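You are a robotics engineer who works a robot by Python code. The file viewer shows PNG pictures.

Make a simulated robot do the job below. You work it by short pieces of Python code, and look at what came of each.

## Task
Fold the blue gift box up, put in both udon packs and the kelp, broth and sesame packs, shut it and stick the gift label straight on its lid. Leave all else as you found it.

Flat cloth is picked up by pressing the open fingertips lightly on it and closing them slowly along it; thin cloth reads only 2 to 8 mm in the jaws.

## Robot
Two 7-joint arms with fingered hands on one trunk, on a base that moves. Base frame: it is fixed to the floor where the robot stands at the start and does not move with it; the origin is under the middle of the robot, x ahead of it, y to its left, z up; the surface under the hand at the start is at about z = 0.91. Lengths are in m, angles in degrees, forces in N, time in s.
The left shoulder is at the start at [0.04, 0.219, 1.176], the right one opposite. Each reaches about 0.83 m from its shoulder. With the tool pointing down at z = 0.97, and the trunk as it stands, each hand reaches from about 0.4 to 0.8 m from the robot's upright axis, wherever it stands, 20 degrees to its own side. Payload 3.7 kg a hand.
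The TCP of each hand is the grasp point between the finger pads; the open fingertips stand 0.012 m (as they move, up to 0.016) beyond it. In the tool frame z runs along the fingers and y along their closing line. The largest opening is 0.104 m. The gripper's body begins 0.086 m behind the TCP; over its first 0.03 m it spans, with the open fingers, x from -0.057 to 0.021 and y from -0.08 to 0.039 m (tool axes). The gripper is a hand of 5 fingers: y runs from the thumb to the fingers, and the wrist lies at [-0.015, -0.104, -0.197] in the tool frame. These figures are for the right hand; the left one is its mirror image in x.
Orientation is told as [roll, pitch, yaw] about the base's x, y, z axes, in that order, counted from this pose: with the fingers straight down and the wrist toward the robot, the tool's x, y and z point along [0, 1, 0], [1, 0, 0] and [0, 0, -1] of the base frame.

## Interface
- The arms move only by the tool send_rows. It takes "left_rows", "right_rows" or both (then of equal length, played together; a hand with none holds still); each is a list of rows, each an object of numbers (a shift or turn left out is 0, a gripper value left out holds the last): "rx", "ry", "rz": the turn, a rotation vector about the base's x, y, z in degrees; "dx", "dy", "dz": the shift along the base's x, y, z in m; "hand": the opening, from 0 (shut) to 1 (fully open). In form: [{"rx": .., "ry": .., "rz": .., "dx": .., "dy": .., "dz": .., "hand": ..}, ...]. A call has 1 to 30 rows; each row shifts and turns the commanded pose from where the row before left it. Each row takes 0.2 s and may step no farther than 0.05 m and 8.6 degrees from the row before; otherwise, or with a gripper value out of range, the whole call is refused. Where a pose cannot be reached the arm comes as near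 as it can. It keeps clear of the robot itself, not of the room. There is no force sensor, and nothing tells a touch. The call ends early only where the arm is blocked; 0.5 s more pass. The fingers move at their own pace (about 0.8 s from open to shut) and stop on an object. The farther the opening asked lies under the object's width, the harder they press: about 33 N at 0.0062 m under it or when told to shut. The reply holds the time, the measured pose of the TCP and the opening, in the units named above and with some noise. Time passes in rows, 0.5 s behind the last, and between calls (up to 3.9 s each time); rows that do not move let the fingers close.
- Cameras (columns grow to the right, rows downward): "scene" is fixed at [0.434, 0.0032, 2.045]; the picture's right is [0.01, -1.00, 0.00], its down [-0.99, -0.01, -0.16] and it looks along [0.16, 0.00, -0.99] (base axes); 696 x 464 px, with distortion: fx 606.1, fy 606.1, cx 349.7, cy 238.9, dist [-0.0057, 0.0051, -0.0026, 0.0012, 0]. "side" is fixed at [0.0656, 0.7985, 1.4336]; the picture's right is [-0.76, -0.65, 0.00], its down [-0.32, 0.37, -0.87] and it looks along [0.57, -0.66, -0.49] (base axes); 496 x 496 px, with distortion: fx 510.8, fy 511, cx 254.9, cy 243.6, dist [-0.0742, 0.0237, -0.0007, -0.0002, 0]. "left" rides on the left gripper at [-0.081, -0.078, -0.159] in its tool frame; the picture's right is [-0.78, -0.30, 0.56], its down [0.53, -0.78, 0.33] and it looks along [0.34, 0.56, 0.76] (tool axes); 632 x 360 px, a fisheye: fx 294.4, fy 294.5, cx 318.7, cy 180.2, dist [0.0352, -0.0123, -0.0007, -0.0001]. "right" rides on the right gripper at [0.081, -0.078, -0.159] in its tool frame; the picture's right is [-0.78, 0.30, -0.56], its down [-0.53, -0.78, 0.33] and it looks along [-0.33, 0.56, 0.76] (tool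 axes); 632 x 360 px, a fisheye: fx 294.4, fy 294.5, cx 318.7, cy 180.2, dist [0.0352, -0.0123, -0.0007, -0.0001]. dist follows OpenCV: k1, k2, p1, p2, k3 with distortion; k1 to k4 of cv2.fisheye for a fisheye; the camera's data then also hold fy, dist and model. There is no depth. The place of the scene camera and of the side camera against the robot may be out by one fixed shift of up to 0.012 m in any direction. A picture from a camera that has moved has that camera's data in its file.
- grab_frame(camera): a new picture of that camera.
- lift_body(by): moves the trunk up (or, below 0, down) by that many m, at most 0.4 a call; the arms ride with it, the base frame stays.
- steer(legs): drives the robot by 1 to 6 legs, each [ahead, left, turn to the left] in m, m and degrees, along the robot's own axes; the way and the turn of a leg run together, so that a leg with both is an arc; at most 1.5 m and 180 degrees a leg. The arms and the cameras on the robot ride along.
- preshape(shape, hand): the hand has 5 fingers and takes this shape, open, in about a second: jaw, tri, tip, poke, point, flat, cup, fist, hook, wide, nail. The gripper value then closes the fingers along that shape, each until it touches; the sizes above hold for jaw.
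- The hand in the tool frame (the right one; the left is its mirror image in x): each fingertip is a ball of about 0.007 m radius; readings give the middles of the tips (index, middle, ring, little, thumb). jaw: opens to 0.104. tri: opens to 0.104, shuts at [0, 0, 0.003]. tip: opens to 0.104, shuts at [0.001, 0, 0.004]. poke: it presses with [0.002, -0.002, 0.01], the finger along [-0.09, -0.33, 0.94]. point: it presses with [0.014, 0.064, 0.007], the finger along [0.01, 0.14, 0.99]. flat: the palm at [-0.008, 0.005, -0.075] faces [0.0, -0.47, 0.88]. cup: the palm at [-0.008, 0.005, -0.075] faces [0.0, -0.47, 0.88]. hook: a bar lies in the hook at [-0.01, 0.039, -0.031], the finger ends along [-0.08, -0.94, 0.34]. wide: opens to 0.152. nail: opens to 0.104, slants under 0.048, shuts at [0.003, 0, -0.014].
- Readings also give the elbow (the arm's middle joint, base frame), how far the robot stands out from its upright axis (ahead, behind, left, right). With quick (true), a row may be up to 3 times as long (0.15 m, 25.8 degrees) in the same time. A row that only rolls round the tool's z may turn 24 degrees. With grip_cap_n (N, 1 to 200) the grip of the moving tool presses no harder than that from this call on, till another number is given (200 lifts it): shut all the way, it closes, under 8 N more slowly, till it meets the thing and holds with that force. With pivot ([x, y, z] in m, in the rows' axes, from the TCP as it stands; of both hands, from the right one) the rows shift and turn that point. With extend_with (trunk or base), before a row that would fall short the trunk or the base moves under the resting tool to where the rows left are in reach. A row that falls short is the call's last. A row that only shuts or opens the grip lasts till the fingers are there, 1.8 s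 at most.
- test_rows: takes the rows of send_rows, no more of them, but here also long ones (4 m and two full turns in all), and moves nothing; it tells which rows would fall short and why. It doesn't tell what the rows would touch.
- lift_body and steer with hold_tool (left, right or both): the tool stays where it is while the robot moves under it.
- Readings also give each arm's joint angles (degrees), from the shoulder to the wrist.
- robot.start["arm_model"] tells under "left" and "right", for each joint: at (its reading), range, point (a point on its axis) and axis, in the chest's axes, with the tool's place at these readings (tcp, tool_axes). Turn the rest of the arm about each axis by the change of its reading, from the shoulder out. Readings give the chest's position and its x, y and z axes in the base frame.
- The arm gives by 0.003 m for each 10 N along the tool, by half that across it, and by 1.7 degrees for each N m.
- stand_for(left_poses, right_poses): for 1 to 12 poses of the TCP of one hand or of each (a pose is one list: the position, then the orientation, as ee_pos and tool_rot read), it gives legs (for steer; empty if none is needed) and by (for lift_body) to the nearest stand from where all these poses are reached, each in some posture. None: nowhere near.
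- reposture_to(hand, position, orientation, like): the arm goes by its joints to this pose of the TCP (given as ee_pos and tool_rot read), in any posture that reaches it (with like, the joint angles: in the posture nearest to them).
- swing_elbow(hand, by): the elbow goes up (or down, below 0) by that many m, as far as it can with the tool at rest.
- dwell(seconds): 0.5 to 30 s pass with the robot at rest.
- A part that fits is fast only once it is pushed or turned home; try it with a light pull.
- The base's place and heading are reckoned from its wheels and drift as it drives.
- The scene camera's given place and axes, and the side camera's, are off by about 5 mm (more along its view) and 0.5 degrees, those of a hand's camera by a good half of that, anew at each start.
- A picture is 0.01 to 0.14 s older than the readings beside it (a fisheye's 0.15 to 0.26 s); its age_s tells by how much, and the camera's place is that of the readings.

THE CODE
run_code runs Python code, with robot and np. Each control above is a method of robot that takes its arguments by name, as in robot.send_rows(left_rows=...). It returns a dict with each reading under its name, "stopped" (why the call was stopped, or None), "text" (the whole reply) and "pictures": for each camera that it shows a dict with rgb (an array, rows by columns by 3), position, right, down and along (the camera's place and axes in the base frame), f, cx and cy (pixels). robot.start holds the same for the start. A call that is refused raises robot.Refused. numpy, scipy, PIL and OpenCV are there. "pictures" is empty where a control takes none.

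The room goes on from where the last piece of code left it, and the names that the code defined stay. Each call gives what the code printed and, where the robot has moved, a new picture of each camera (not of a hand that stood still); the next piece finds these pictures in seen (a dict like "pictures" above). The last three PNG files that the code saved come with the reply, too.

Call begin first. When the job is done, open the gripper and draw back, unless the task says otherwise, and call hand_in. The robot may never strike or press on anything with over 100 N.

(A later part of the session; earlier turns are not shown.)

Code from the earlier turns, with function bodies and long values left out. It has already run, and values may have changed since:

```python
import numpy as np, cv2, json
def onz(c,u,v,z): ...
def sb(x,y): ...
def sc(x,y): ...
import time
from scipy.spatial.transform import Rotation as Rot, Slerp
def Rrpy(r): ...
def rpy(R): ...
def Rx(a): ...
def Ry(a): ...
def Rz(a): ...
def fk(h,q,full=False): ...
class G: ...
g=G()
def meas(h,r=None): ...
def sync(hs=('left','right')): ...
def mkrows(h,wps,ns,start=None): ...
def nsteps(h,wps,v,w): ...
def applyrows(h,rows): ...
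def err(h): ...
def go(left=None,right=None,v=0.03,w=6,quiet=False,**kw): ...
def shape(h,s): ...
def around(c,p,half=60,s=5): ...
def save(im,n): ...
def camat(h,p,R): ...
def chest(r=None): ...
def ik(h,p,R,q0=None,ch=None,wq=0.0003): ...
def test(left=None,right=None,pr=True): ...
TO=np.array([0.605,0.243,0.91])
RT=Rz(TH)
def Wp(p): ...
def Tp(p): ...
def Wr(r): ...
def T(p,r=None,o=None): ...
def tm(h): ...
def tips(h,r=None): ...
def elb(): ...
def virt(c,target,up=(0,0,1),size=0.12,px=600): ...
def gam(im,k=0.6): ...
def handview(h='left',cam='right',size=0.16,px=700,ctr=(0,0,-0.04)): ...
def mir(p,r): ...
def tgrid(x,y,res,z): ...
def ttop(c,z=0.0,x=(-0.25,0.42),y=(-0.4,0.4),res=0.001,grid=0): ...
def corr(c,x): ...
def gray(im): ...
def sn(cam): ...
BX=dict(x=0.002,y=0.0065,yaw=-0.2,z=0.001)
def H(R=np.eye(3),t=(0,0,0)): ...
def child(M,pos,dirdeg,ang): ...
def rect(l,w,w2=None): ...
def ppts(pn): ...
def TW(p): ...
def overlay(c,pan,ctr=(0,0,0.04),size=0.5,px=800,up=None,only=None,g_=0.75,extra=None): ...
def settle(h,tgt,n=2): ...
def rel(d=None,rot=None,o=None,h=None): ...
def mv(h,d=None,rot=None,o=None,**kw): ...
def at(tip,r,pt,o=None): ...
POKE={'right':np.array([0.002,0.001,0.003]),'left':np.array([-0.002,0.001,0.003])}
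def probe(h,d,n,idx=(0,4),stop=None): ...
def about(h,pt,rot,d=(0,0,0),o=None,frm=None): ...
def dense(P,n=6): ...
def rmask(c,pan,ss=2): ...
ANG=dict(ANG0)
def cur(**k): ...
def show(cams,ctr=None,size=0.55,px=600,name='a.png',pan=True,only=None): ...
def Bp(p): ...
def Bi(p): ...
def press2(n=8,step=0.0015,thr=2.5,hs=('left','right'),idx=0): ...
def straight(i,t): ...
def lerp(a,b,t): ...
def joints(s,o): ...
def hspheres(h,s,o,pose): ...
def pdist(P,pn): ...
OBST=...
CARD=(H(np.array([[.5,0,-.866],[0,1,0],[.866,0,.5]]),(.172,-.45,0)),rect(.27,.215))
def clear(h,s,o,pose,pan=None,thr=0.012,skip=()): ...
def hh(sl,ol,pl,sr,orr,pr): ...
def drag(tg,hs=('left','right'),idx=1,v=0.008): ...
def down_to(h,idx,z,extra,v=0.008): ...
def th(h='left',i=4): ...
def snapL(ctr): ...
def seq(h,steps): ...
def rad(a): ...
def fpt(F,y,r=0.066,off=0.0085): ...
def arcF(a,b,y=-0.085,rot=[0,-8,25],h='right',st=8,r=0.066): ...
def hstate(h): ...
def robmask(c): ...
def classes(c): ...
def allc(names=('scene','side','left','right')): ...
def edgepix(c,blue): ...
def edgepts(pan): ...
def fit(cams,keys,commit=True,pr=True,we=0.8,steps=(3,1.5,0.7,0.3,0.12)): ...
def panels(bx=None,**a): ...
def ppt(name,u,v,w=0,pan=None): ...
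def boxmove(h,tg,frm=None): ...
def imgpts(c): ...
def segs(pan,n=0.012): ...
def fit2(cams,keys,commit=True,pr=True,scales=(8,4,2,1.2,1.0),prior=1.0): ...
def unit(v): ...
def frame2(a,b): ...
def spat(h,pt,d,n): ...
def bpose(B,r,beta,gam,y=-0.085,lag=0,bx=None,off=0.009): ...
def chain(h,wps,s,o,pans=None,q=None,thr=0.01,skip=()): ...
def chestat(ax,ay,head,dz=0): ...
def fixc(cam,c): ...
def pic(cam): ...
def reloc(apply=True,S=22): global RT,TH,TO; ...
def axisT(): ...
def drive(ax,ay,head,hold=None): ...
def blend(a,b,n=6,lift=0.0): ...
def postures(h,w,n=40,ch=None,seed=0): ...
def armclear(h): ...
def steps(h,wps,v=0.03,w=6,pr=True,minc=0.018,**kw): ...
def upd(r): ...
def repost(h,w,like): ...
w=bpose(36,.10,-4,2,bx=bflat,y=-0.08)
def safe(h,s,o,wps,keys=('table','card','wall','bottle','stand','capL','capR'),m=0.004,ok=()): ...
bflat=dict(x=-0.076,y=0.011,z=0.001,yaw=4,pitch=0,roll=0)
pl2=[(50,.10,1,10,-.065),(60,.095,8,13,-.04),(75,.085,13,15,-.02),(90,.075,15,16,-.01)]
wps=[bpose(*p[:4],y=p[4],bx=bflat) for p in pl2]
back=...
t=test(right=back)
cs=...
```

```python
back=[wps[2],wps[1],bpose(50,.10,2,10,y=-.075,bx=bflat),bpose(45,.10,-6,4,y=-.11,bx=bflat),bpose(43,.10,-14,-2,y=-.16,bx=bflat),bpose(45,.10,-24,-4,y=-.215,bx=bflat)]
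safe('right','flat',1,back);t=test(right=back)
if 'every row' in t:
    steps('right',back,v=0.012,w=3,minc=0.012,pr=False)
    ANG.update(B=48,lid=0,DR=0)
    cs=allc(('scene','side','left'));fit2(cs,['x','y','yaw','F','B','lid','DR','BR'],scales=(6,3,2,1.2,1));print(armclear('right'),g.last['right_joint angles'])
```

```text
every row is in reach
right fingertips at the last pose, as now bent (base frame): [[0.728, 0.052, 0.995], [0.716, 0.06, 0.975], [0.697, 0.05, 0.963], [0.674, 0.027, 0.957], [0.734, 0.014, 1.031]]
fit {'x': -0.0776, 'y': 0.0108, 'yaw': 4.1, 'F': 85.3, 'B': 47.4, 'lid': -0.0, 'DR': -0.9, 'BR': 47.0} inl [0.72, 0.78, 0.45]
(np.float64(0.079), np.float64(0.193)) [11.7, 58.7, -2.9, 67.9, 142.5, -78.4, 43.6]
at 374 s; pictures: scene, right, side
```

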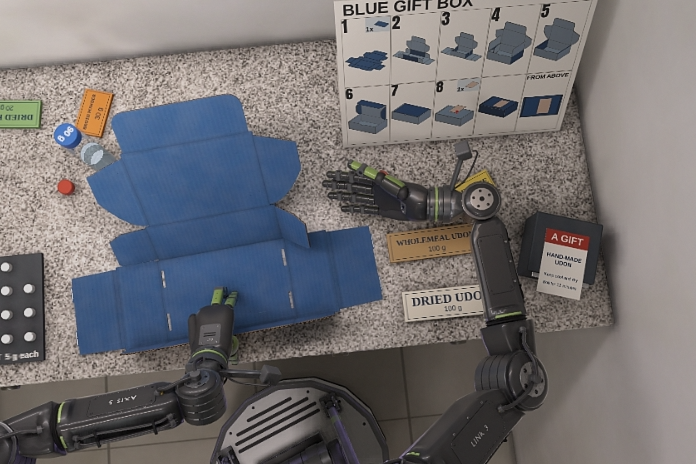

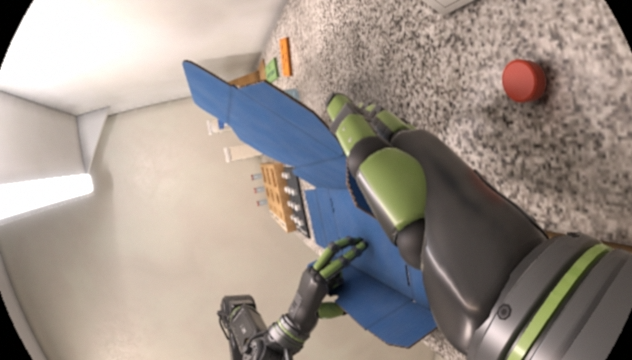

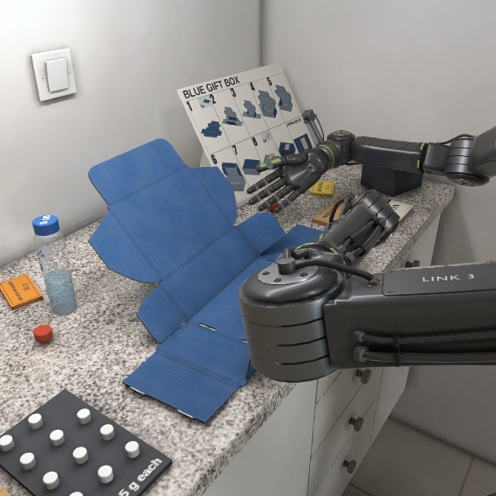

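```python
def local(h,s,o):
    P,Rr,N=hspheres(h,s,o,(TO,RT));k=np.r_[True,(np.arange(1,len(P))%2==0)|(N[1:]!=N[:-1])];k[:-1]|=(N[1:]!=N[:-1]);k[-1]=True
    big=Rr>0.012;k&=(~big)|(np.cumsum(k)%2==0)|np.r_[N[1:]!=N[:-1],True]
    return P[k],Rr[k],N[k]
def pdist_fast(P,pn,cut=0.07):
    M,poly=pn;q=(P-M[:3,3])@M[:3,:3];A=np.array(poly,float);lo=A.min(0);hi=A.max(0)
    d=np.sqrt((np.maximum(np.maximum(lo-q[:,:2],q[:,:2]-hi),0)**2).sum(1)+q[:,2]**2)-0.001
    if len(A)>4:
        m=d<cut
        if m.any(): d[m]=pdist(P[m],pn)
    return d
def envd(P):
    d=np.where(P[:,0]>-.213,P[:,2],np.hypot(np.maximum(P[:,2],0),P[:,0]+.213));dd=np.minimum(pdist_fast(P,CARD),.40-P[:,0])
    for k,(a,b,r) in OBST.items():
        a=np.array(a);e=np.array(b)-a;t=np.clip((P-a)@e/(e@e),0,1);dd=np.minimum(dd,np.linalg.norm(P-a-t[:,None]*e,axis=1)-r)
    return d,dd
def armcost(h,tcp,Rs,ch=None):
    sg=1 if h=='left' else -1;cp,cR=ch or chest();S_=Tp(cp+cR@[.038,sg*.219,0]);lat=RT.T@cR@[0,sg,0]
    Wc=tcp+Rs@np.array([.015*sg,-.104,-.197]);ax=Rs@np.array([0,.6,.8])
    v=Wc-S_;D=np.linalg.norm(v,axis=1);u=v/D[:,None];Dc=np.clip(D,.2,.608)
    a=(.317**2-.293**2+Dc**2)/(2*Dc);hh_=np.sqrt(np.maximum(.317**2-a*a,0))
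    e1=np.cross(u,[0,0,1.])*(-sg);e1/=np.linalg.norm(e1,axis=1)[:,None]+1e-9;e2=np.cross(u,e1)*(-sg)*-1;e2*=np.sign(e2[:,2:3])
    best=np.full(len(D),1e9);bE=np.zeros_like(Wc)
    for ph in(-45,-25,-5,15):
        E=S_+u*a[:,None]+hh_[:,None]*(e1*np.cos(rad(ph))+e2*np.sin(rad(ph)))
        f=(Wc-E);f/=np.linalg.norm(f,axis=1)[:,None];b=np.degrees(np.arccos(np.clip((f*ax).sum(1),-1,1)))
        c=(np.maximum(b-98,0)/4)**2+(np.maximum(.11-E[:,2],0)/.015)**2*(E[:,0]>-.3)+((ph+20)/50)**2
        m=c<best;best[m]=c[m];bE[m]=E[m]
    best+=(np.maximum(D-.585,0)/.006)**2+(np.maximum(.29-D,0)/.01)**2
    return best,bE,Wc
def posecost(h,loc,tip,pt,Rs,pan,other=None,touch=(),margin=0.008,ch=None,soft=(),tabok=()):
    P,Rr,N=loc;tcp=pt-Rs@tip;Q=(tcp[:,None]+np.einsum('nij,kj->nki',Rs,P));n,k=Q.shape[:2];Qf=Q.reshape(-1,3)
    near=np.linalg.norm(P-tip,axis=1);c=np.zeros(n)
    for nm,pn in pan.items():
        d=pdist_fast(Qf,pn).reshape(n,k)-Rr
        mg=np.minimum(margin,np.maximum(near*0.3-0.002,-0.002)) if nm in touch or nm=='base' else np.minimum(margin,near*0.5+0.002)
        c+=((np.maximum(mg-d,0)/.003)**2).max(1)*(0.1 if nm in soft else 1)
    dt,do=envd(Qf);c+=((np.maximum(np.minimum(.012,near*0.3-.001)-(dt.reshape(n,k)-Rr),0)/.003)**2).max(1)+((np.maximum(.015-(do.reshape(n,k)-Rr),0)/.003)**2).max(1)
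    ca,E,Wc=armcost(h,tcp,Rs,ch);c+=ca
    FA=Wc[:,None]+(E-Wc)[:,None]*np.linspace(.2,1,5)[None,:,None];Ff=FA.reshape(-1,3)
    dmin=np.min([pdist_fast(Ff,pn) for pn in pan.values()]+list(envd(Ff)),0).reshape(n,5)-.058;c+=((np.maximum(.012-dmin,0)/.005)**2).max(1)
    if other is not None:
        OP,OR=other;d=np.full(n,1.)
        AQ=np.concatenate([Q,FA],1);AR=np.r_[Rr,[.058]*5]
        for p_,r_ in zip(OP,OR): d=np.minimum(d,(np.linalg.norm(AQ-p_,axis=2)-AR-r_).min(1))
        c+=(np.maximum(.018-d,0)/.004)**2
    return c
def otherhand(h,s=None,o=None,pose=None):
    if s is None: s,o=hstate(h)
    pose=pose or meas(h);P,Rr,N=local(h,s,o);R=RT.T@pose[1];tcp=Tp(pose[0]);P=P@R.T+tcp
    _,E,Wc=armcost(h,tcp[None],R[None]);F=np.linspace(Wc[0],E[0],6)[1:]
    return np.vstack([P[::2],P[-1:],F]),np.r_[Rr[::2],Rr[-1:],[.058]*5]
def orient_set(h,n=2500,seed=1,yaw=(-60,140),tilt=100):
    sg=1 if h=='right' else -1;Rs=Rot.random(n*14,random_state=seed).as_matrix()
    ax=Rs@np.array([0,.6,.8]);hd=np.degrees(np.arctan2(ax[:,1],ax[:,0]))*sg
    ok=(ax[:,2]<0.25)&(((hd>yaw[0])&(hd<yaw[1]))|(ax[:,2]<-.9))&(Rs[:,2,2]<np.cos(rad(180-tilt)))&((Rs[:,:,0]*sg)[:,2]>-0.6)
    return Rs[ok][:n]
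def planpath(h,s,o,tip,pts,pans,other=None,touch=(),R0=None,lam=1/15**2,n=1800,soft=(),margin=0.008,ch=None,Rs=None,pr=True):
    loc=local(h,s,o);tip=np.array(tip,float);Rs=orient_set(h,n) if Rs is None else Rs
    oth=other if isinstance(other,list) else [other]*len(pts)
    C=[posecost(h,loc,tip,np.array(p),Rs,pn,ot,touch,margin,ch,soft) for p,pn,ot in zip(pts,pans,oth)]
    qs=Rot.from_matrix(Rs).as_quat();Dm=np.degrees(2*np.arccos(np.clip(abs(qs@qs.T),0,1)))**2*lam
    acc=C[0].copy()
    if R0 is not None: acc+=0.15*lam*np.degrees(Rot.from_matrix(Rs@R0.T).magnitude())**2
    bk=[]
    for c in C[1:]:
        M=acc[:,None]+Dm;bk.append(M.argmin(0));acc=M.min(0)+c
    i=int(acc.argmin());idx=[i]
    for b in bk[::-1]: i=int(b[i]);idx.append(i)
    R=[Rs[i] for i in idx[::-1]];rs=np.random.RandomState(0);cs_=[0]*len(R)
    for sd in(9,6,4,3,2,2):
        for j in range(len(R)):
            cand=np.concatenate([R[j][None],Rot.from_rotvec(rs.normal(0,rad(sd),(60,3))).as_matrix()@R[j]])
            c0=posecost(h,loc,tip,np.array(pts[j]),cand,pans[j],oth[j],touch,margin,ch,soft);c=c0.copy()
            for jj in(j-1,j+1):
                if 0<=jj<len(R): c+=lam*np.degrees(Rot.from_matrix(cand@R[jj].T).magnitude())**2
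            b=c.argmin();R[j]=cand[b];cs_[j]=c0[b]
    wps=[at(tip,r,p) for r,p in zip(R,pts)]
    if pr:
        for r,w,c,pn in zip(R,wps,cs_,pans): print(rpy(r).round(0),'c%.1f'%c,clear(h,s,o,w,pn,thr=0.005))
    return wps
es=[60,47,35,22,10,0,-2]
pans=[cur(BR=min(e,47)) for e in es]
pts=[ppt('BR',0.055,0.035,0.0085,cur(BR=e)) for e in es]
print(np.round(pts,3));t=time.time()
wpe=planpath('right','poke',1,POKE['right'],pts,pans,otherhand('left'),touch=('BR',),R0=Rrpy([0,-10,0]));print(time.time()-t)
```

```text
[[-0.005 -0.123  0.062]
 [-0.    -0.134  0.058]
 [ 0.006 -0.142  0.053]
 [ 0.014 -0.149  0.046]
 [ 0.022 -0.154  0.039]
 [ 0.029 -0.155  0.033]
 [ 0.031 -0.156  0.031]]
[  1. -15.  -2.] c0.0 {}
[  1. -15.  -2.] c0.0 {'BR': 'idx3:0'}
[  1. -15.  -2.] c0.0 {'BR': 'idx3:0'}
[  1. -15.  -2.] c0.0 {'BR': 'idx3:0'}
[  1. -15.  -2.] c0.0 {'BR': 'idx3:0'}
[  1. -15.  -2.] c0.0 {'BR': 'idx3:0'}
[  1. -15.  -2.] c0.0 {'BR': 'idx3:0'}
8.839817523956299
at 374 s; pictures: none, as the robot has not moved
```

```python
def mind(h,loc,w,pan,other):
    P,Rr,N=loc;Q=P@(RT.T@w[1]).T+Tp(w[0]);D={k:(pdist_fast(Q,pn)-Rr).min() for k,pn in pan.items()}
    a,b=envd(Q);D['table']=(a-Rr).min();D['obst']=(b-Rr).min()-0.004
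    if other is not None: D['other']=(np.linalg.norm(Q[:,None]-other[0][None],axis=2)-Rr[:,None]-other[1][None]).min()-0.008
    k=min(D,key=D.get);return D[k],k
def interp(a,b,dp=0.008,da=4):
    n=int(max(1,np.linalg.norm(a[0]-b[0])/dp,np.degrees(Rot.from_matrix(a[1]@b[1].T).magnitude())/da));return blend(a,b,n)
def transit(h,tgt,pan=None,so=None,dirs=None,run=True,need=0.004,v=0.03,w=6,other='auto'):
    pan=pan if pan is not None else cur();s,o=so or hstate(h);loc=local(h,s,o)
    if other=='auto': other=otherhand('left' if h=='right' else 'right')
    a=g.cmd[h]+(None,);tgt=(tgt[0],tgt[1],None);d0=mind(h,loc,a,pan,other)[0];d1=mind(h,loc,tgt,pan,other)[0];sg=1 if h=='left' else -1
    offs=[(0,0,0),(0,0,.04),(0,0,.08),(-.04,0,.06),(0,sg*.05,.04),(-.03,sg*.04,.11),(0,0,.14),(-.07,0,.13),(0,sg*.09,.1),(-.05,0,0),(0,sg*.06,0)]
    cands=sorted([(x,y) for x in offs for y in (dirs or offs)],key=lambda t:np.linalg.norm(t[0])+np.linalg.norm(t[1]));best=(-1,None)
    for x,y in cands:
        ws=[a]+([(a[0]+RT@np.array(x,float),a[1],None)] if any(x) else [])+([(tgt[0]+RT@np.array(y,float),tgt[1],None)] if any(y) else [])+[tgt];ok=True
        for p,q in zip(ws[:-1],ws[1:]):
            for m in interp(p,q):
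                lim=min(need,d0-0.0015+0.15*np.linalg.norm(m[0]-a[0]),d1-0.0015+0.15*np.linalg.norm(m[0]-tgt[0]))
                if mind(h,loc,m,pan,other)[0]<lim: ok=False;break
            if not ok:break
        if not ok: continue
        path=[m for p,q in zip(ws[:-1],ws[1:]) for m in blend(p,q,int(max(1,np.ceil(np.linalg.norm(p[0]-q[0])/0.1),np.ceil(np.degrees(Rot.from_matrix(p[1]@q[1].T).magnitude())/30))))]
        t=test(**{h:path},pr=False)
        if 'every row' not in t: best=(0,t);continue
        if run:
            steps(h,path,v=v,w=w,pr=False,minc=0.012);settle(h,tgt)
        print('transit',h,x,y,'arm',np.round(armclear(h),3),np.round(g.last[h+'_joint angles']));return path
    raise RuntimeError('no transit %s %s %s'%(best[1],mind(h,loc,a,pan,other),mind(h,loc,tgt,pan,other)))
def offs(w,d): return (w[0]+RT@np.array(d,float),w[1],None)
shape('right','poke')
transit('right',wpe[0],so=('poke',1))
go(right=wpe[1:6],v=0.006)
cs=allc(('scene','side','left','right'));ANG['BR']=2;fit2(cs,['B','BR'],scales=(6,3,2,1.2,1))
go(right=[wpe[4],wpe[3],wpe[2],wpe[1],wpe[0],offs(wpe[0],[-0.01,-0.01,0.04])],v=0.008,quiet=True)
cs=allc(('scene','side','left','right'));ANG['BR']=30;fit2(cs,['x','y','yaw','B','BR'],scales=(8,4,2,1.2,1))
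```

```text
transit right (0, 0, 0) (0, 0, 0.04) arm [0.102 0.227] [ 33.  57. -43. 130.  15. -90.  75.]
right pos [0.6451 0.0876 0.9442] rot [1.7, -14.9, 4.5] err mm [-2.  -0.  -0.9] [0.3 0.2 0. ] w 0.0
fit {'B': 44.3, 'BR': 11.0} inl [0.69, 0.8, 0.22, 0.22]
fit {'x': -0.0769, 'y': 0.0108, 'yaw': 4.2, 'B': 44.5, 'BR': 12.3} inl [0.69, 0.82, 0.41, 0.28]
at 390 s; pictures: scene, right, side
```

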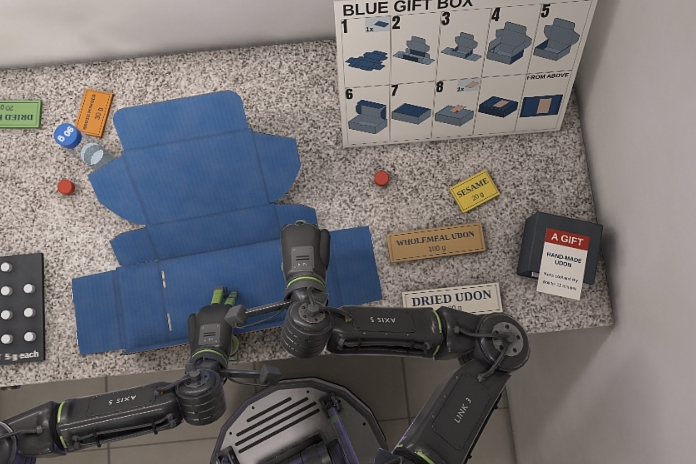

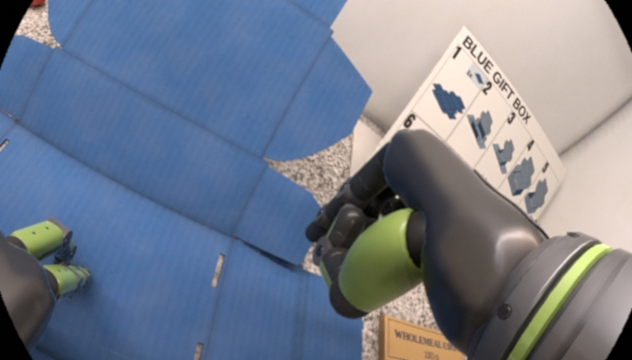

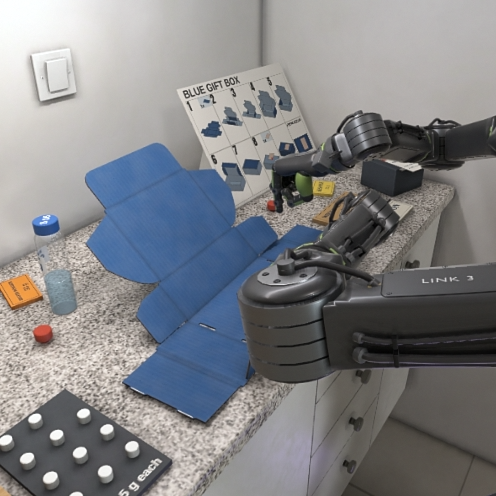

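```python
Re=rpy(RT.T@wpe[0][1])
ws=[at(POKE['right'],Re,ppt('BR',0.055,0.035,0.0085,cur(BR=e,B=43))) for e in(25,10,0,-6)]
go(right=ws,v=0.008,quiet=True);go(right=[ws[1],ws[0],offs(ws[0],[-0.015,-0.02,0.04])],v=0.008,quiet=True)
cs=allc();ANG['BR']=5;fit2(cs,['x','y','yaw','F','B','BR','BL','lid','DL','DR','tuck'],scales=(4,2,1.2,1))
save(np.hstack([overlay(cs[3],cur(),ctr=Bp([0.09,-0.14,0.02]),size=0.2,px=600),overlay(cs[1],cur(),ctr=Bp([0.09,-0.14,0.02]),size=0.2,px=600)]),'a.png')
```

```text
fit {'x': -0.0759, 'y': 0.0105, 'yaw': 4.4, 'F': 83.7, 'B': 44.7, 'BR': -3.0, 'BL': -0.4, 'lid': -8.7, 'DL': -4.8, 'DR': -1.4, 'tuck': 3.4} inl [0.7, 0.79, 0.55, 0.42]
at 396 s; pictures: scene, right, side, a.png
```

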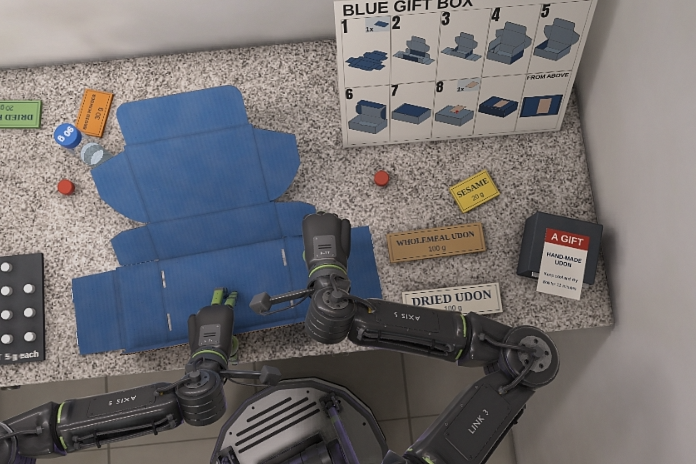

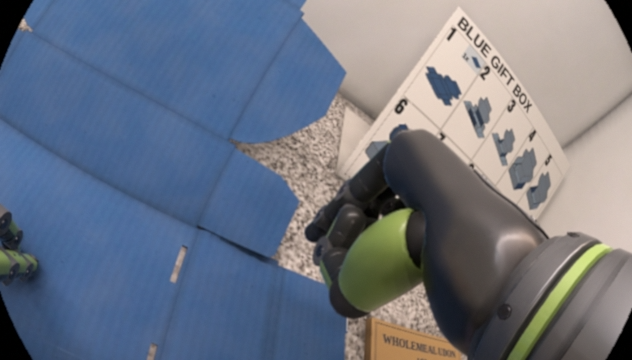

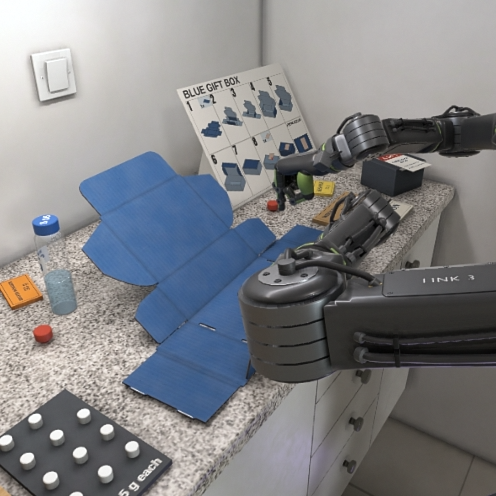

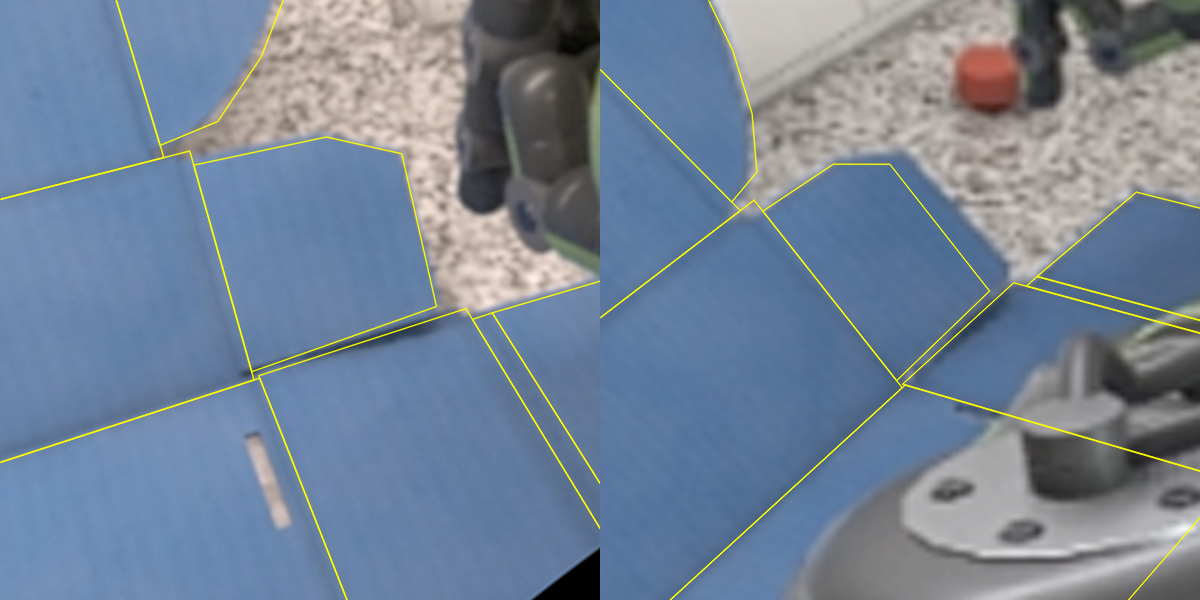

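```python
ANG.update(BR=7,DL=0,DR=0,tuck=0);bflat=dict(BX)
def touchpose(B,r,beta,gam,y,lag,lid=0):
    off=0.012;pan=panels(bflat,B=B,lid=lid)
    for i in range(3):
        w=bpose(B,r,beta,gam,y=y,lag=lag,bx=bflat,off=off);P,Rr,N=hspheres('right','flat',1,w)
        M=pan['B'][0];q=(P-M[:3,3])@M[:3,:3];m=(q[:,0]<0.085)&(abs(q[:,1])<0.12);off+=(q[m,2]+Rr[m]).max()+0.001
    return w
ent=[bpose(38,.095,-22,-4,y=-.215,bx=bflat,off=0.012),bpose(36,.095,-15,-3,y=-.16,bx=bflat,off=0.012),bpose(39,.098,-8,3,y=-.115,bx=bflat,off=0.011),bpose(48,.10,1,10,y=-.07,bx=bflat)]
arc=[bpose(60,.09,8,13,y=-.04,bx=bflat)]+[touchpose(*p) for p in[(75,.08,14,15,-.02,4),(90,.072,16,17,-.01,8),(105,.068,16,18,-.005,12),(118,.066,15,19,0,16),(127,.066,14,20,0,18),(134,.066,13,21,0,20)]]
Bs=[45,45,45,50,60,75,90,105,118,127,134];lids=[-9,-9,-9,0,0,0,0,0,0,-3,-12]
pans=[panels(bflat,F=84,B=b,lid=l,BR=5) for b,l in zip(Bs,lids)]
chain('right',ent+arc,'flat',1,pans,q=[11.7,58.7,-2.9,67.9,142.5,-78.4,43.6],thr=0.005)
print(clear('left','tri',1,meas('left'),pans[-1]),hh('tri',1,meas('left'),'flat',1,arc[-1]))
```

```text
0 e0.000 [ 23.  56. -11.  57. 140. -85.  48.] elb [-0.26 -0.43  0.16] {}
1 e0.000 [ 30.  49. -15.  51. 139. -89.  48.] elb [-0.23 -0.4   0.14] {'BR': 'lit3:3'}
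2 e0.000 [ 42.  42. -21.  39. 135. -99.  43.] elb [-0.19 -0.35  0.15] {'B': 'ring3:4', 'BR': 'lit3:0 ring3:4 lit1:5', 'DR': 'th3:-4 idx1:3 idx2:3'}
3 e0.000 [  57.   34.  -27.   19.  128. -113.   29.] elb [-0.15 -0.29  0.18] {'B': 'lit3:-3 ring3:-2', 'BR': 'lit3:-0 lit2:4', 'lid': 'ring3:-3 th3:-1 idx3:3', 'DR': 'th3:-10 th2:-9 th1:-8'}
4 e0.000 [  58.   33.  -37.   22.  133. -114.   18.] elb [-0.15 -0.28  0.18] {'B': 'ring3:-5 lit3:-1 ring2:4', 'lid': 'th2:-6 th3:-6 ring3:-2', 'DR': 'th1:-13 th2:-9 th3:-6'}
5 e0.000 [  56.   34.  -38.   32.  130. -112.   13.] elb [-0.15 -0.29  0.18] {'B': 'ring3:-0 lit3:5'}
6 e0.000 [  50.   40.  -37.   53.  128. -102.   12.] elb [-0.17 -0.33  0.16] {'B': 'ring3:0 lit3:4'}
7 e0.000 [ 42.  47. -35.  71. 126. -91.  10.] elb [-0.2  -0.37  0.16] {'B': 'ring3:-0 lit3:3'}
8 e0.000 [ 35.  52. -32.  85. 122. -79.   7.] elb [-0.22 -0.4   0.16] {'B': 'ring3:0 lit3:1'}
9 e0.000 [ 29.  56. -30.  94. 119. -70.   4.] elb [-0.24 -0.42  0.16] {'B': 'lit3:-0 ring3:0'}
10 e0.000 [ 23.  58. -28. 100. 117. -63.   2.] elb [-0.26 -0.43  0.16] {'B': 'lit3:-0 ring3:1', 'DR': 'wr:-1 th1:3'}
{'base': 'mid3:1 idx3:2', 'F': 'ring3:-1 lit3:-1 ring2:6', 'table': 'mid3:3 th3:4 idx3:4'} (34, 'mid1', 'idx3')
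at 396 s; pictures: none, as the robot has not moved
```

```python
arc=[bpose(60,.09,6,12,y=-.04,bx=bflat)]+[touchpose(*p) for p in[(75,.08,13,14,-.02,2),(90,.074,16,16,-.01,5),(105,.07,17,18,-.005,8),(118,.07,17,19,0,11),(127,.07,17,20,0,13),(134,.07,17,21,0,14)]]
ent[3]=bpose(48,.098,-1,8,y=-.07,bx=bflat)
safe('right','flat',1,ent+arc)
mv('right',[-0.02,-0.09,0.04],quiet=True);shape('right','flat')
transit('right',ent[0],so=('flat',1))
t=test(right=ent[1:]+arc)
if 'every row' in t:
    steps('right',ent[1:]+arc[:3],v=0.014,w=4,minc=0.012,pr=False)
    steps('right',arc[3:4],v=0.006,w=3,minc=0.012)
    ANG.update(B=105,lid=0,BR=5)
    cs=allc();fit2(cs[:3],['x','y','yaw','B','lid','BR'],scales=(6,3,2,1.2,1));print((err('left')[0]@RT).round(1),tips('left')[0])
```

```text
transit right (0, 0, 0) (0, 0, 0) arm [0.07  0.205] [ 23.  59. -16.  58. 145. -83.  46.]
every row is in reach
right fingertips at the last pose, as now bent (base frame): [[0.551, 0.249, 0.994], [0.564, 0.252, 0.973], [0.575, 0.236, 0.959], [0.586, 0.206, 0.951], [0.535, 0.216, 1.034]]
[ 39.  45. -27.  72. 120. -93.   9.] [-0.2  -0.36  0.15] (np.float64(0.079), np.float64(0.281)) [ 9.9 -2.7  2.3] [ 0.5 -0.3 -2.8]
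fit {'x': -0.0726, 'y': 0.0201, 'yaw': 4.1, 'B': 105.4, 'lid': -0.0, 'BR': 39.0} inl [0.08, 0.1, 0.1]
[2.3 1.  9.2] [-0.0885 -0.0038  0.011 ]
at 415 s; pictures: scene, right, left, side
```

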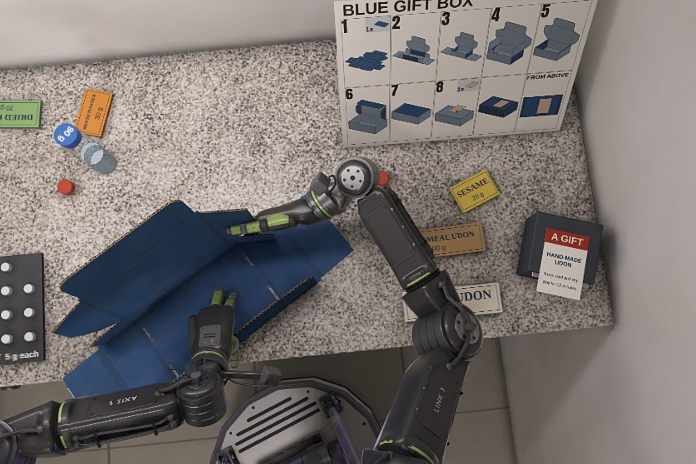

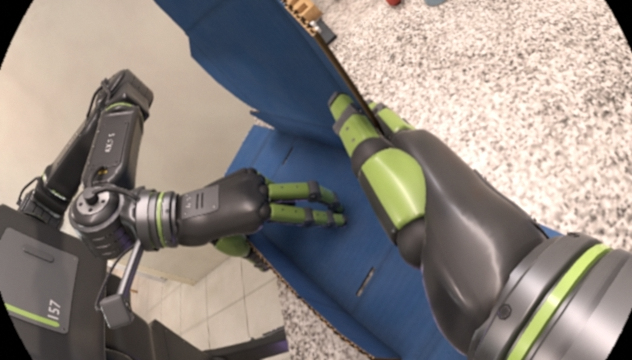

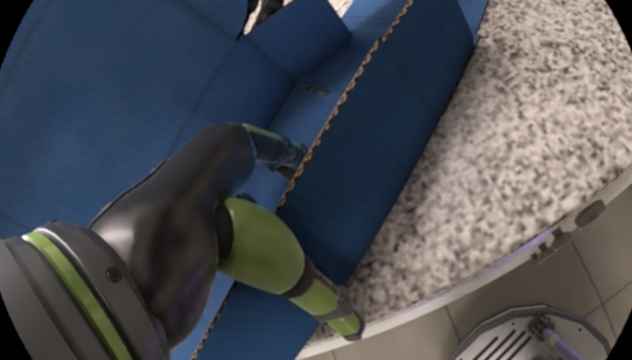

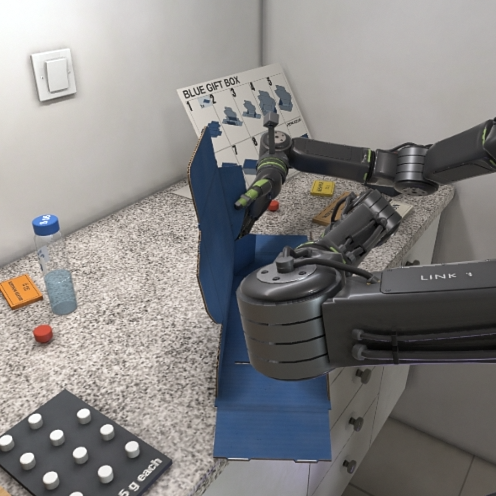

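```python
BX.update(x=-0.075,y=0.005,yaw=30);ANG.update(B=92,lid=8,DR=-35,BR=5,F=88,tuck=0,DL=0)
fit2(cs[:2],['x','y','yaw','B','lid','DR','BR','F'],scales=(14,10,6,3,2,1.2,1))
fit2(cs[:3],['x','y','yaw','B','lid','DR','BR','F','tuck','DL'],scales=(3,2,1.2,1))
print(clear('right','flat',1,meas('right'),cur()));print(clear('left','tri',1,meas('left'),cur()))
print(tips('right'),g.last['right_fingertips']);print(ppts(cur()['DR']))
show(cs,ctr=(-0.03,0,0.1),size=0.55)
```

```text
fit {'x': -0.0895, 'y': 0.0127, 'yaw': 30.8, 'B': 92.1, 'lid': -7.7, 'DR': -136.8, 'BR': 29.5, 'F': 91.9} inl [0.33, 0.26]
fit {'x': -0.093, 'y': 0.0107, 'yaw': 32.0, 'B': 81.0, 'lid': 5.5, 'DR': -147.9, 'BR': 38.2, 'F': 96.2, 'tuck': 1.9, 'DL': 4.4} inl [0.27, 0.32, 0.41]
{'B': 'mid3:-5 mid2:-2 ring3:3', 'BR': 'lit1:-7 lit2:-2 palm:1', 'lid': 'mid3:-4 mid2:-4 idx3:1', 'DR': 'mid2:6 mid1:6 idx1:10'}
{'base': 'mid3:1 idx3:2', 'F': 'th1:1 th2:5', 'table': 'mid3:3 th3:4 idx3:4'}
[[ 0.0101  0.0029  0.1012]
 [ 0.0108  0.0053  0.0763]
 [ 0.0139 -0.0108  0.0593]
 [ 0.0174 -0.042   0.0471]
 [ 0.0082 -0.0308  0.1424]] [[0.0117, 0.0972, -0.0257], [-0.0108, 0.1055, -0.0188], [-0.0325, 0.0974, -0.0235], [-0.0547, 0.0753, -0.0359], [0.0392, 0.0577, -0.0485]]
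[[ 0.0412 -0.0351  0.0826]
 [ 0.0414 -0.015   0.085 ]
 [ 0.0423  0.0056  0.1013]
 [ 0.0434  0.0233  0.1227]
 [ 0.0445  0.0349  0.1433]
 [ 0.0472  0.0366  0.1952]
 [ 0.0484 -0.0306  0.2194]]
at 415 s; pictures: a.png
```

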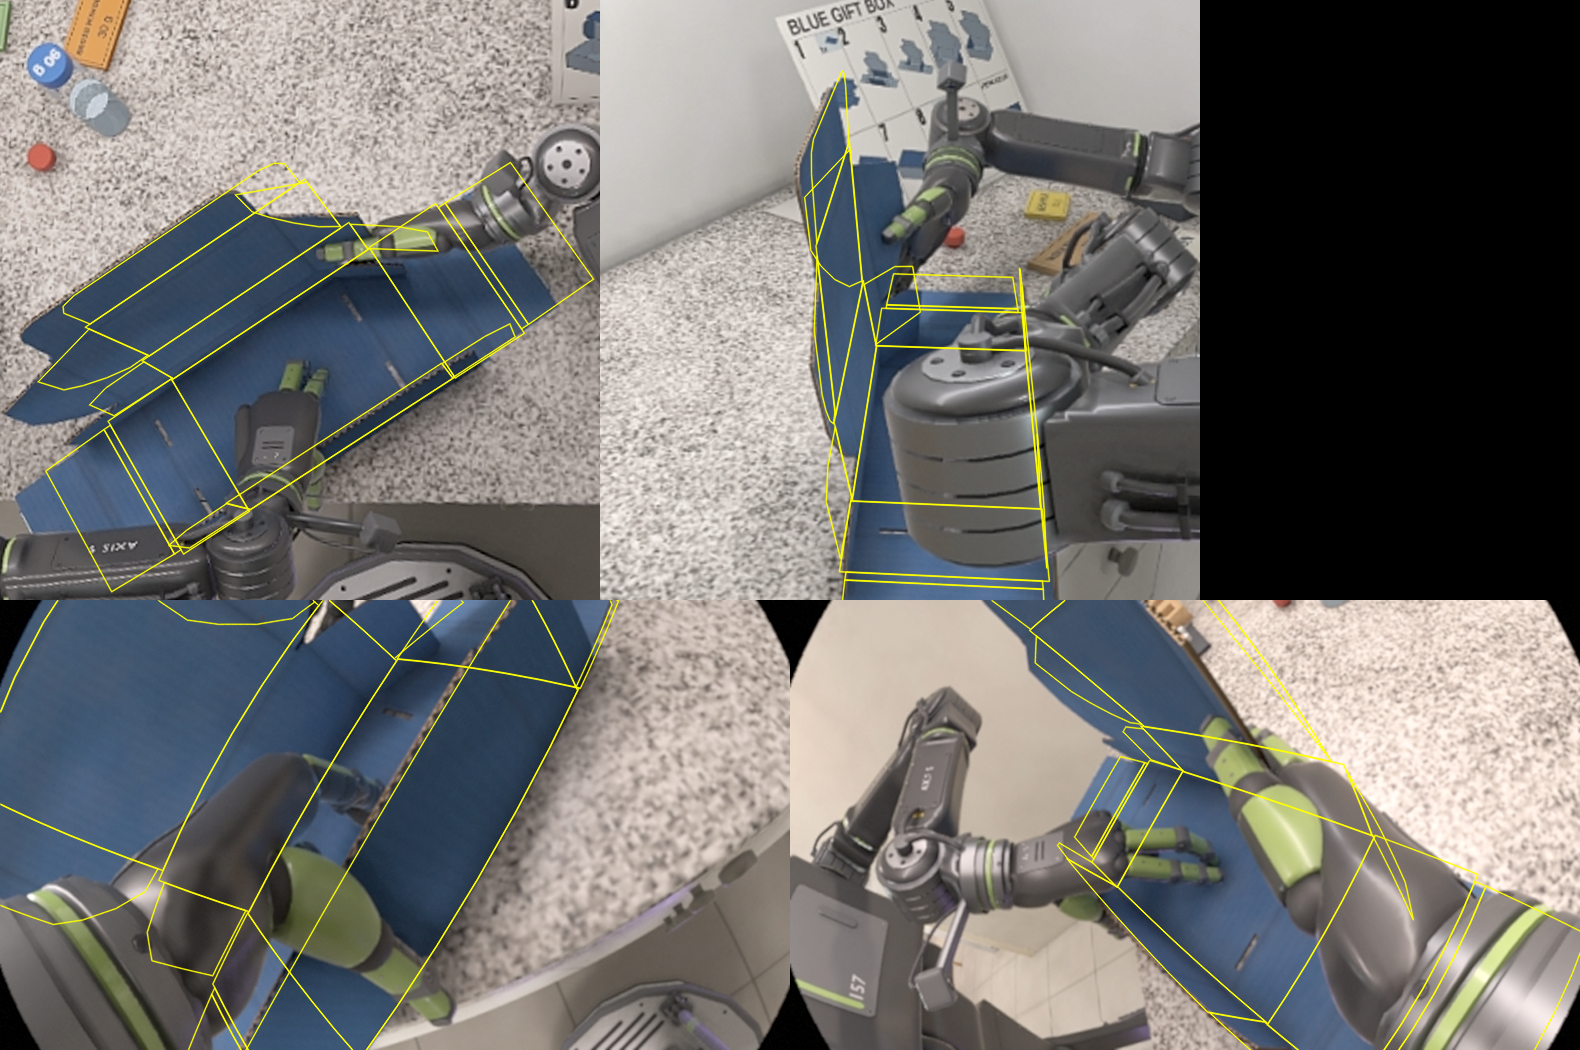

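```python
BX.update(x=-0.118,y=0.052,yaw=32);ANG.update(B=82,lid=0,DR=30,BR=35,F=90,tuck=0,DL=0)
fit2(cs[:3],['x','y','yaw','B','lid','DR','BR','F','tuck','DL'],scales=(8,4,2,1.2,1))
print(clear('right','flat',1,meas('right'),cur()));print(clear('left','tri',1,meas('left'),cur()));print(Bi(tips('left')[[0,1,4]]))
show(cs,ctr=(-0.08,0.03,0.1),size=0.6)
```

```text
fit {'x': -0.1155, 'y': 0.0414, 'yaw': 32.7, 'B': 95.1, 'lid': -15.1, 'DR': 35.9, 'BR': 30.0, 'F': 97.8, 'tuck': 3.6, 'DL': 0.7} inl [0.53, 0.8, 0.29]
{'B': 'ring3:-3 ring2:4 mid2:8', 'BR': 'ring3:-3 lit3:-1 ring2:2', 'lid': 'idx3:-0 idx2:2 mid3:8', 'DR': 'th2:-11 th3:-7 idx3:-0'}
{'base': 'mid3:1 idx3:2', 'F': 'th1:1 th2:4', 'table': 'mid3:3 th3:4 idx3:4'}
[[-0.0017 -0.0526  0.011 ]
 [ 0.0073 -0.0379  0.0101]
 [-0.1003  0.0203  0.0136]]
at 415 s; pictures: a.png
```

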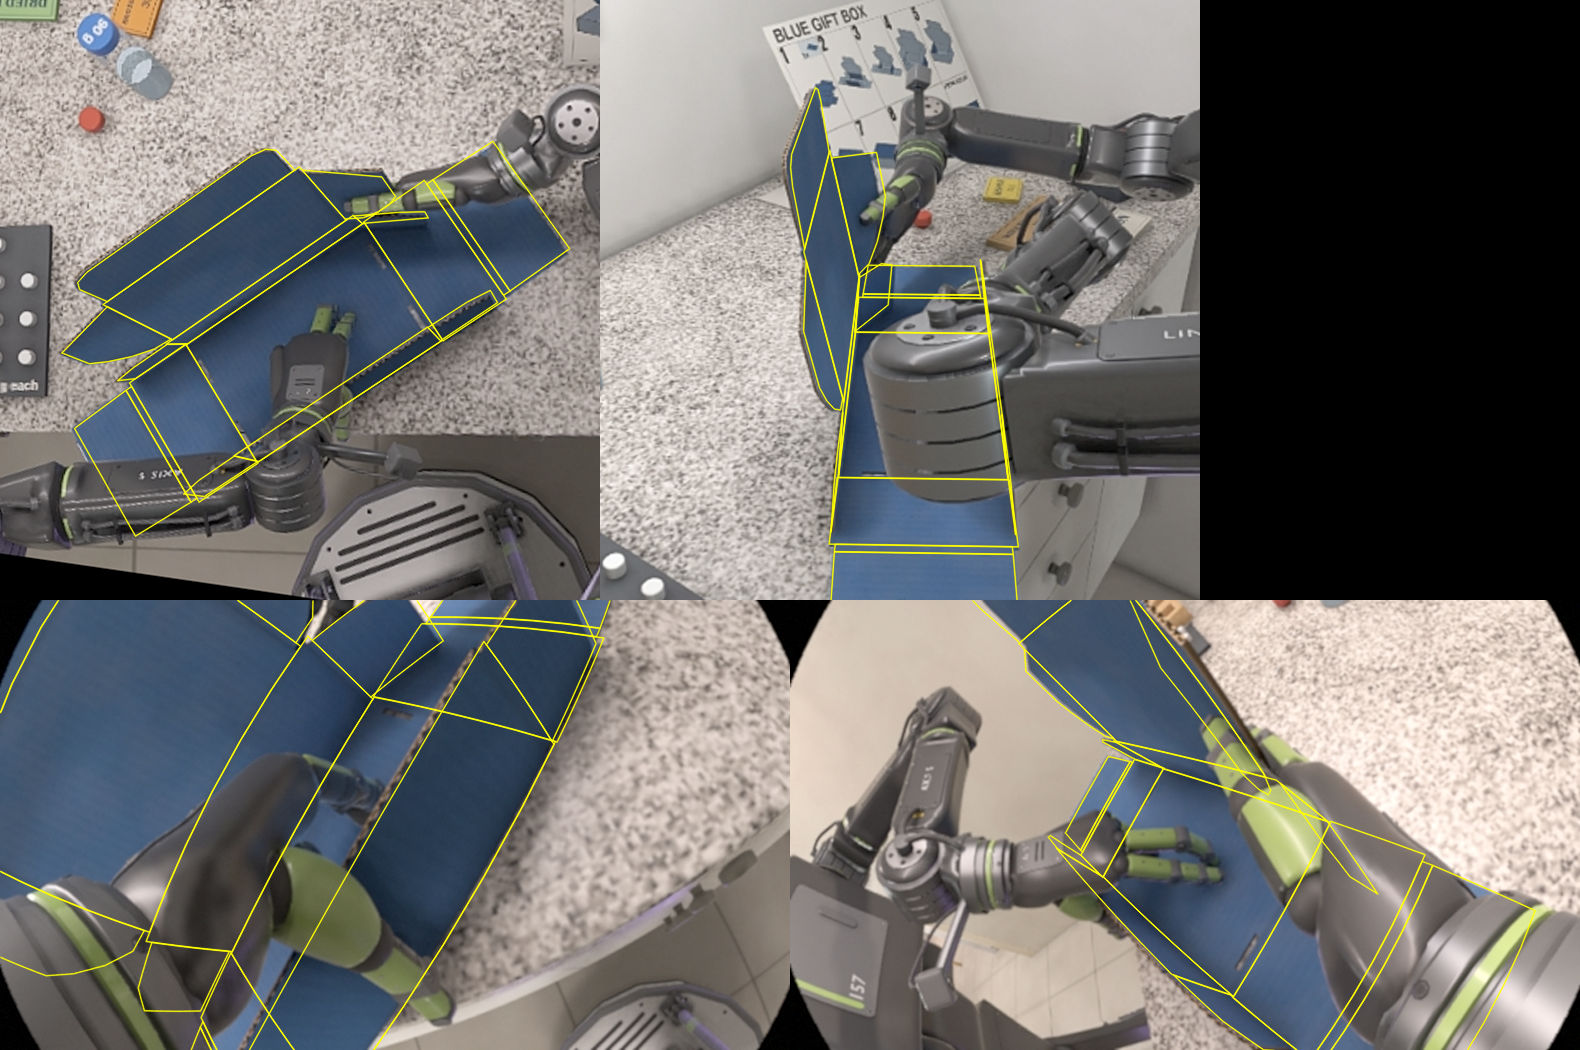

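```python
def quick(keys,cams=('scene','side'),scales=(6,3,2,1.2)):
    cs=allc(cams);fit2(cs,keys,scales=scales);return cs
for i in range(4):
    mv('right',[-0.002,-0.011,0],v=0.005,quiet=True)
    print((err('right')[0]@RT).round(1),(err('right')[1]@RT).round(1),end=' ')
    cs=quick(['x','y','yaw','B','lid','DR','BR'])
cs=allc();show(cs,ctr=(-0.08,0.03,0.1),size=0.6)
```

```text
[5.6 3.2 3.5] [ 0.6 -0.4 -1.3] fit {'x': -0.1173, 'y': 0.0406, 'yaw': 32.1, 'B': 98.5, 'lid': -23.6, 'DR': 56.1, 'BR': 27.1} inl [0.47, 0.53]
[4.9 4.1 1.2] [ 0.6 -0.9 -0.5] fit {'x': -0.12, 'y': 0.0369, 'yaw': 30.0, 'B': 100.2, 'lid': -26.6, 'DR': 55.2, 'BR': 23.0} inl [0.47, 0.59]
[4.4 2.8 0.4] [ 0.2 -0.5 -0.1] fit {'x': -0.1198, 'y': 0.0329, 'yaw': 27.1, 'B': 98.2, 'lid': -21.4, 'DR': 42.4, 'BR': 33.6} inl [0.3, 0.49]
[1.1 4.5 1. ] [ 0.2 -0.4  0.4] fit {'x': -0.1208, 'y': 0.033, 'yaw': 23.0, 'B': 95.6, 'lid': -12.1, 'DR': 24.3, 'BR': 34.7} inl [0.41, 0.72]
at 420 s; pictures: scene, right, left, side, a.png
```

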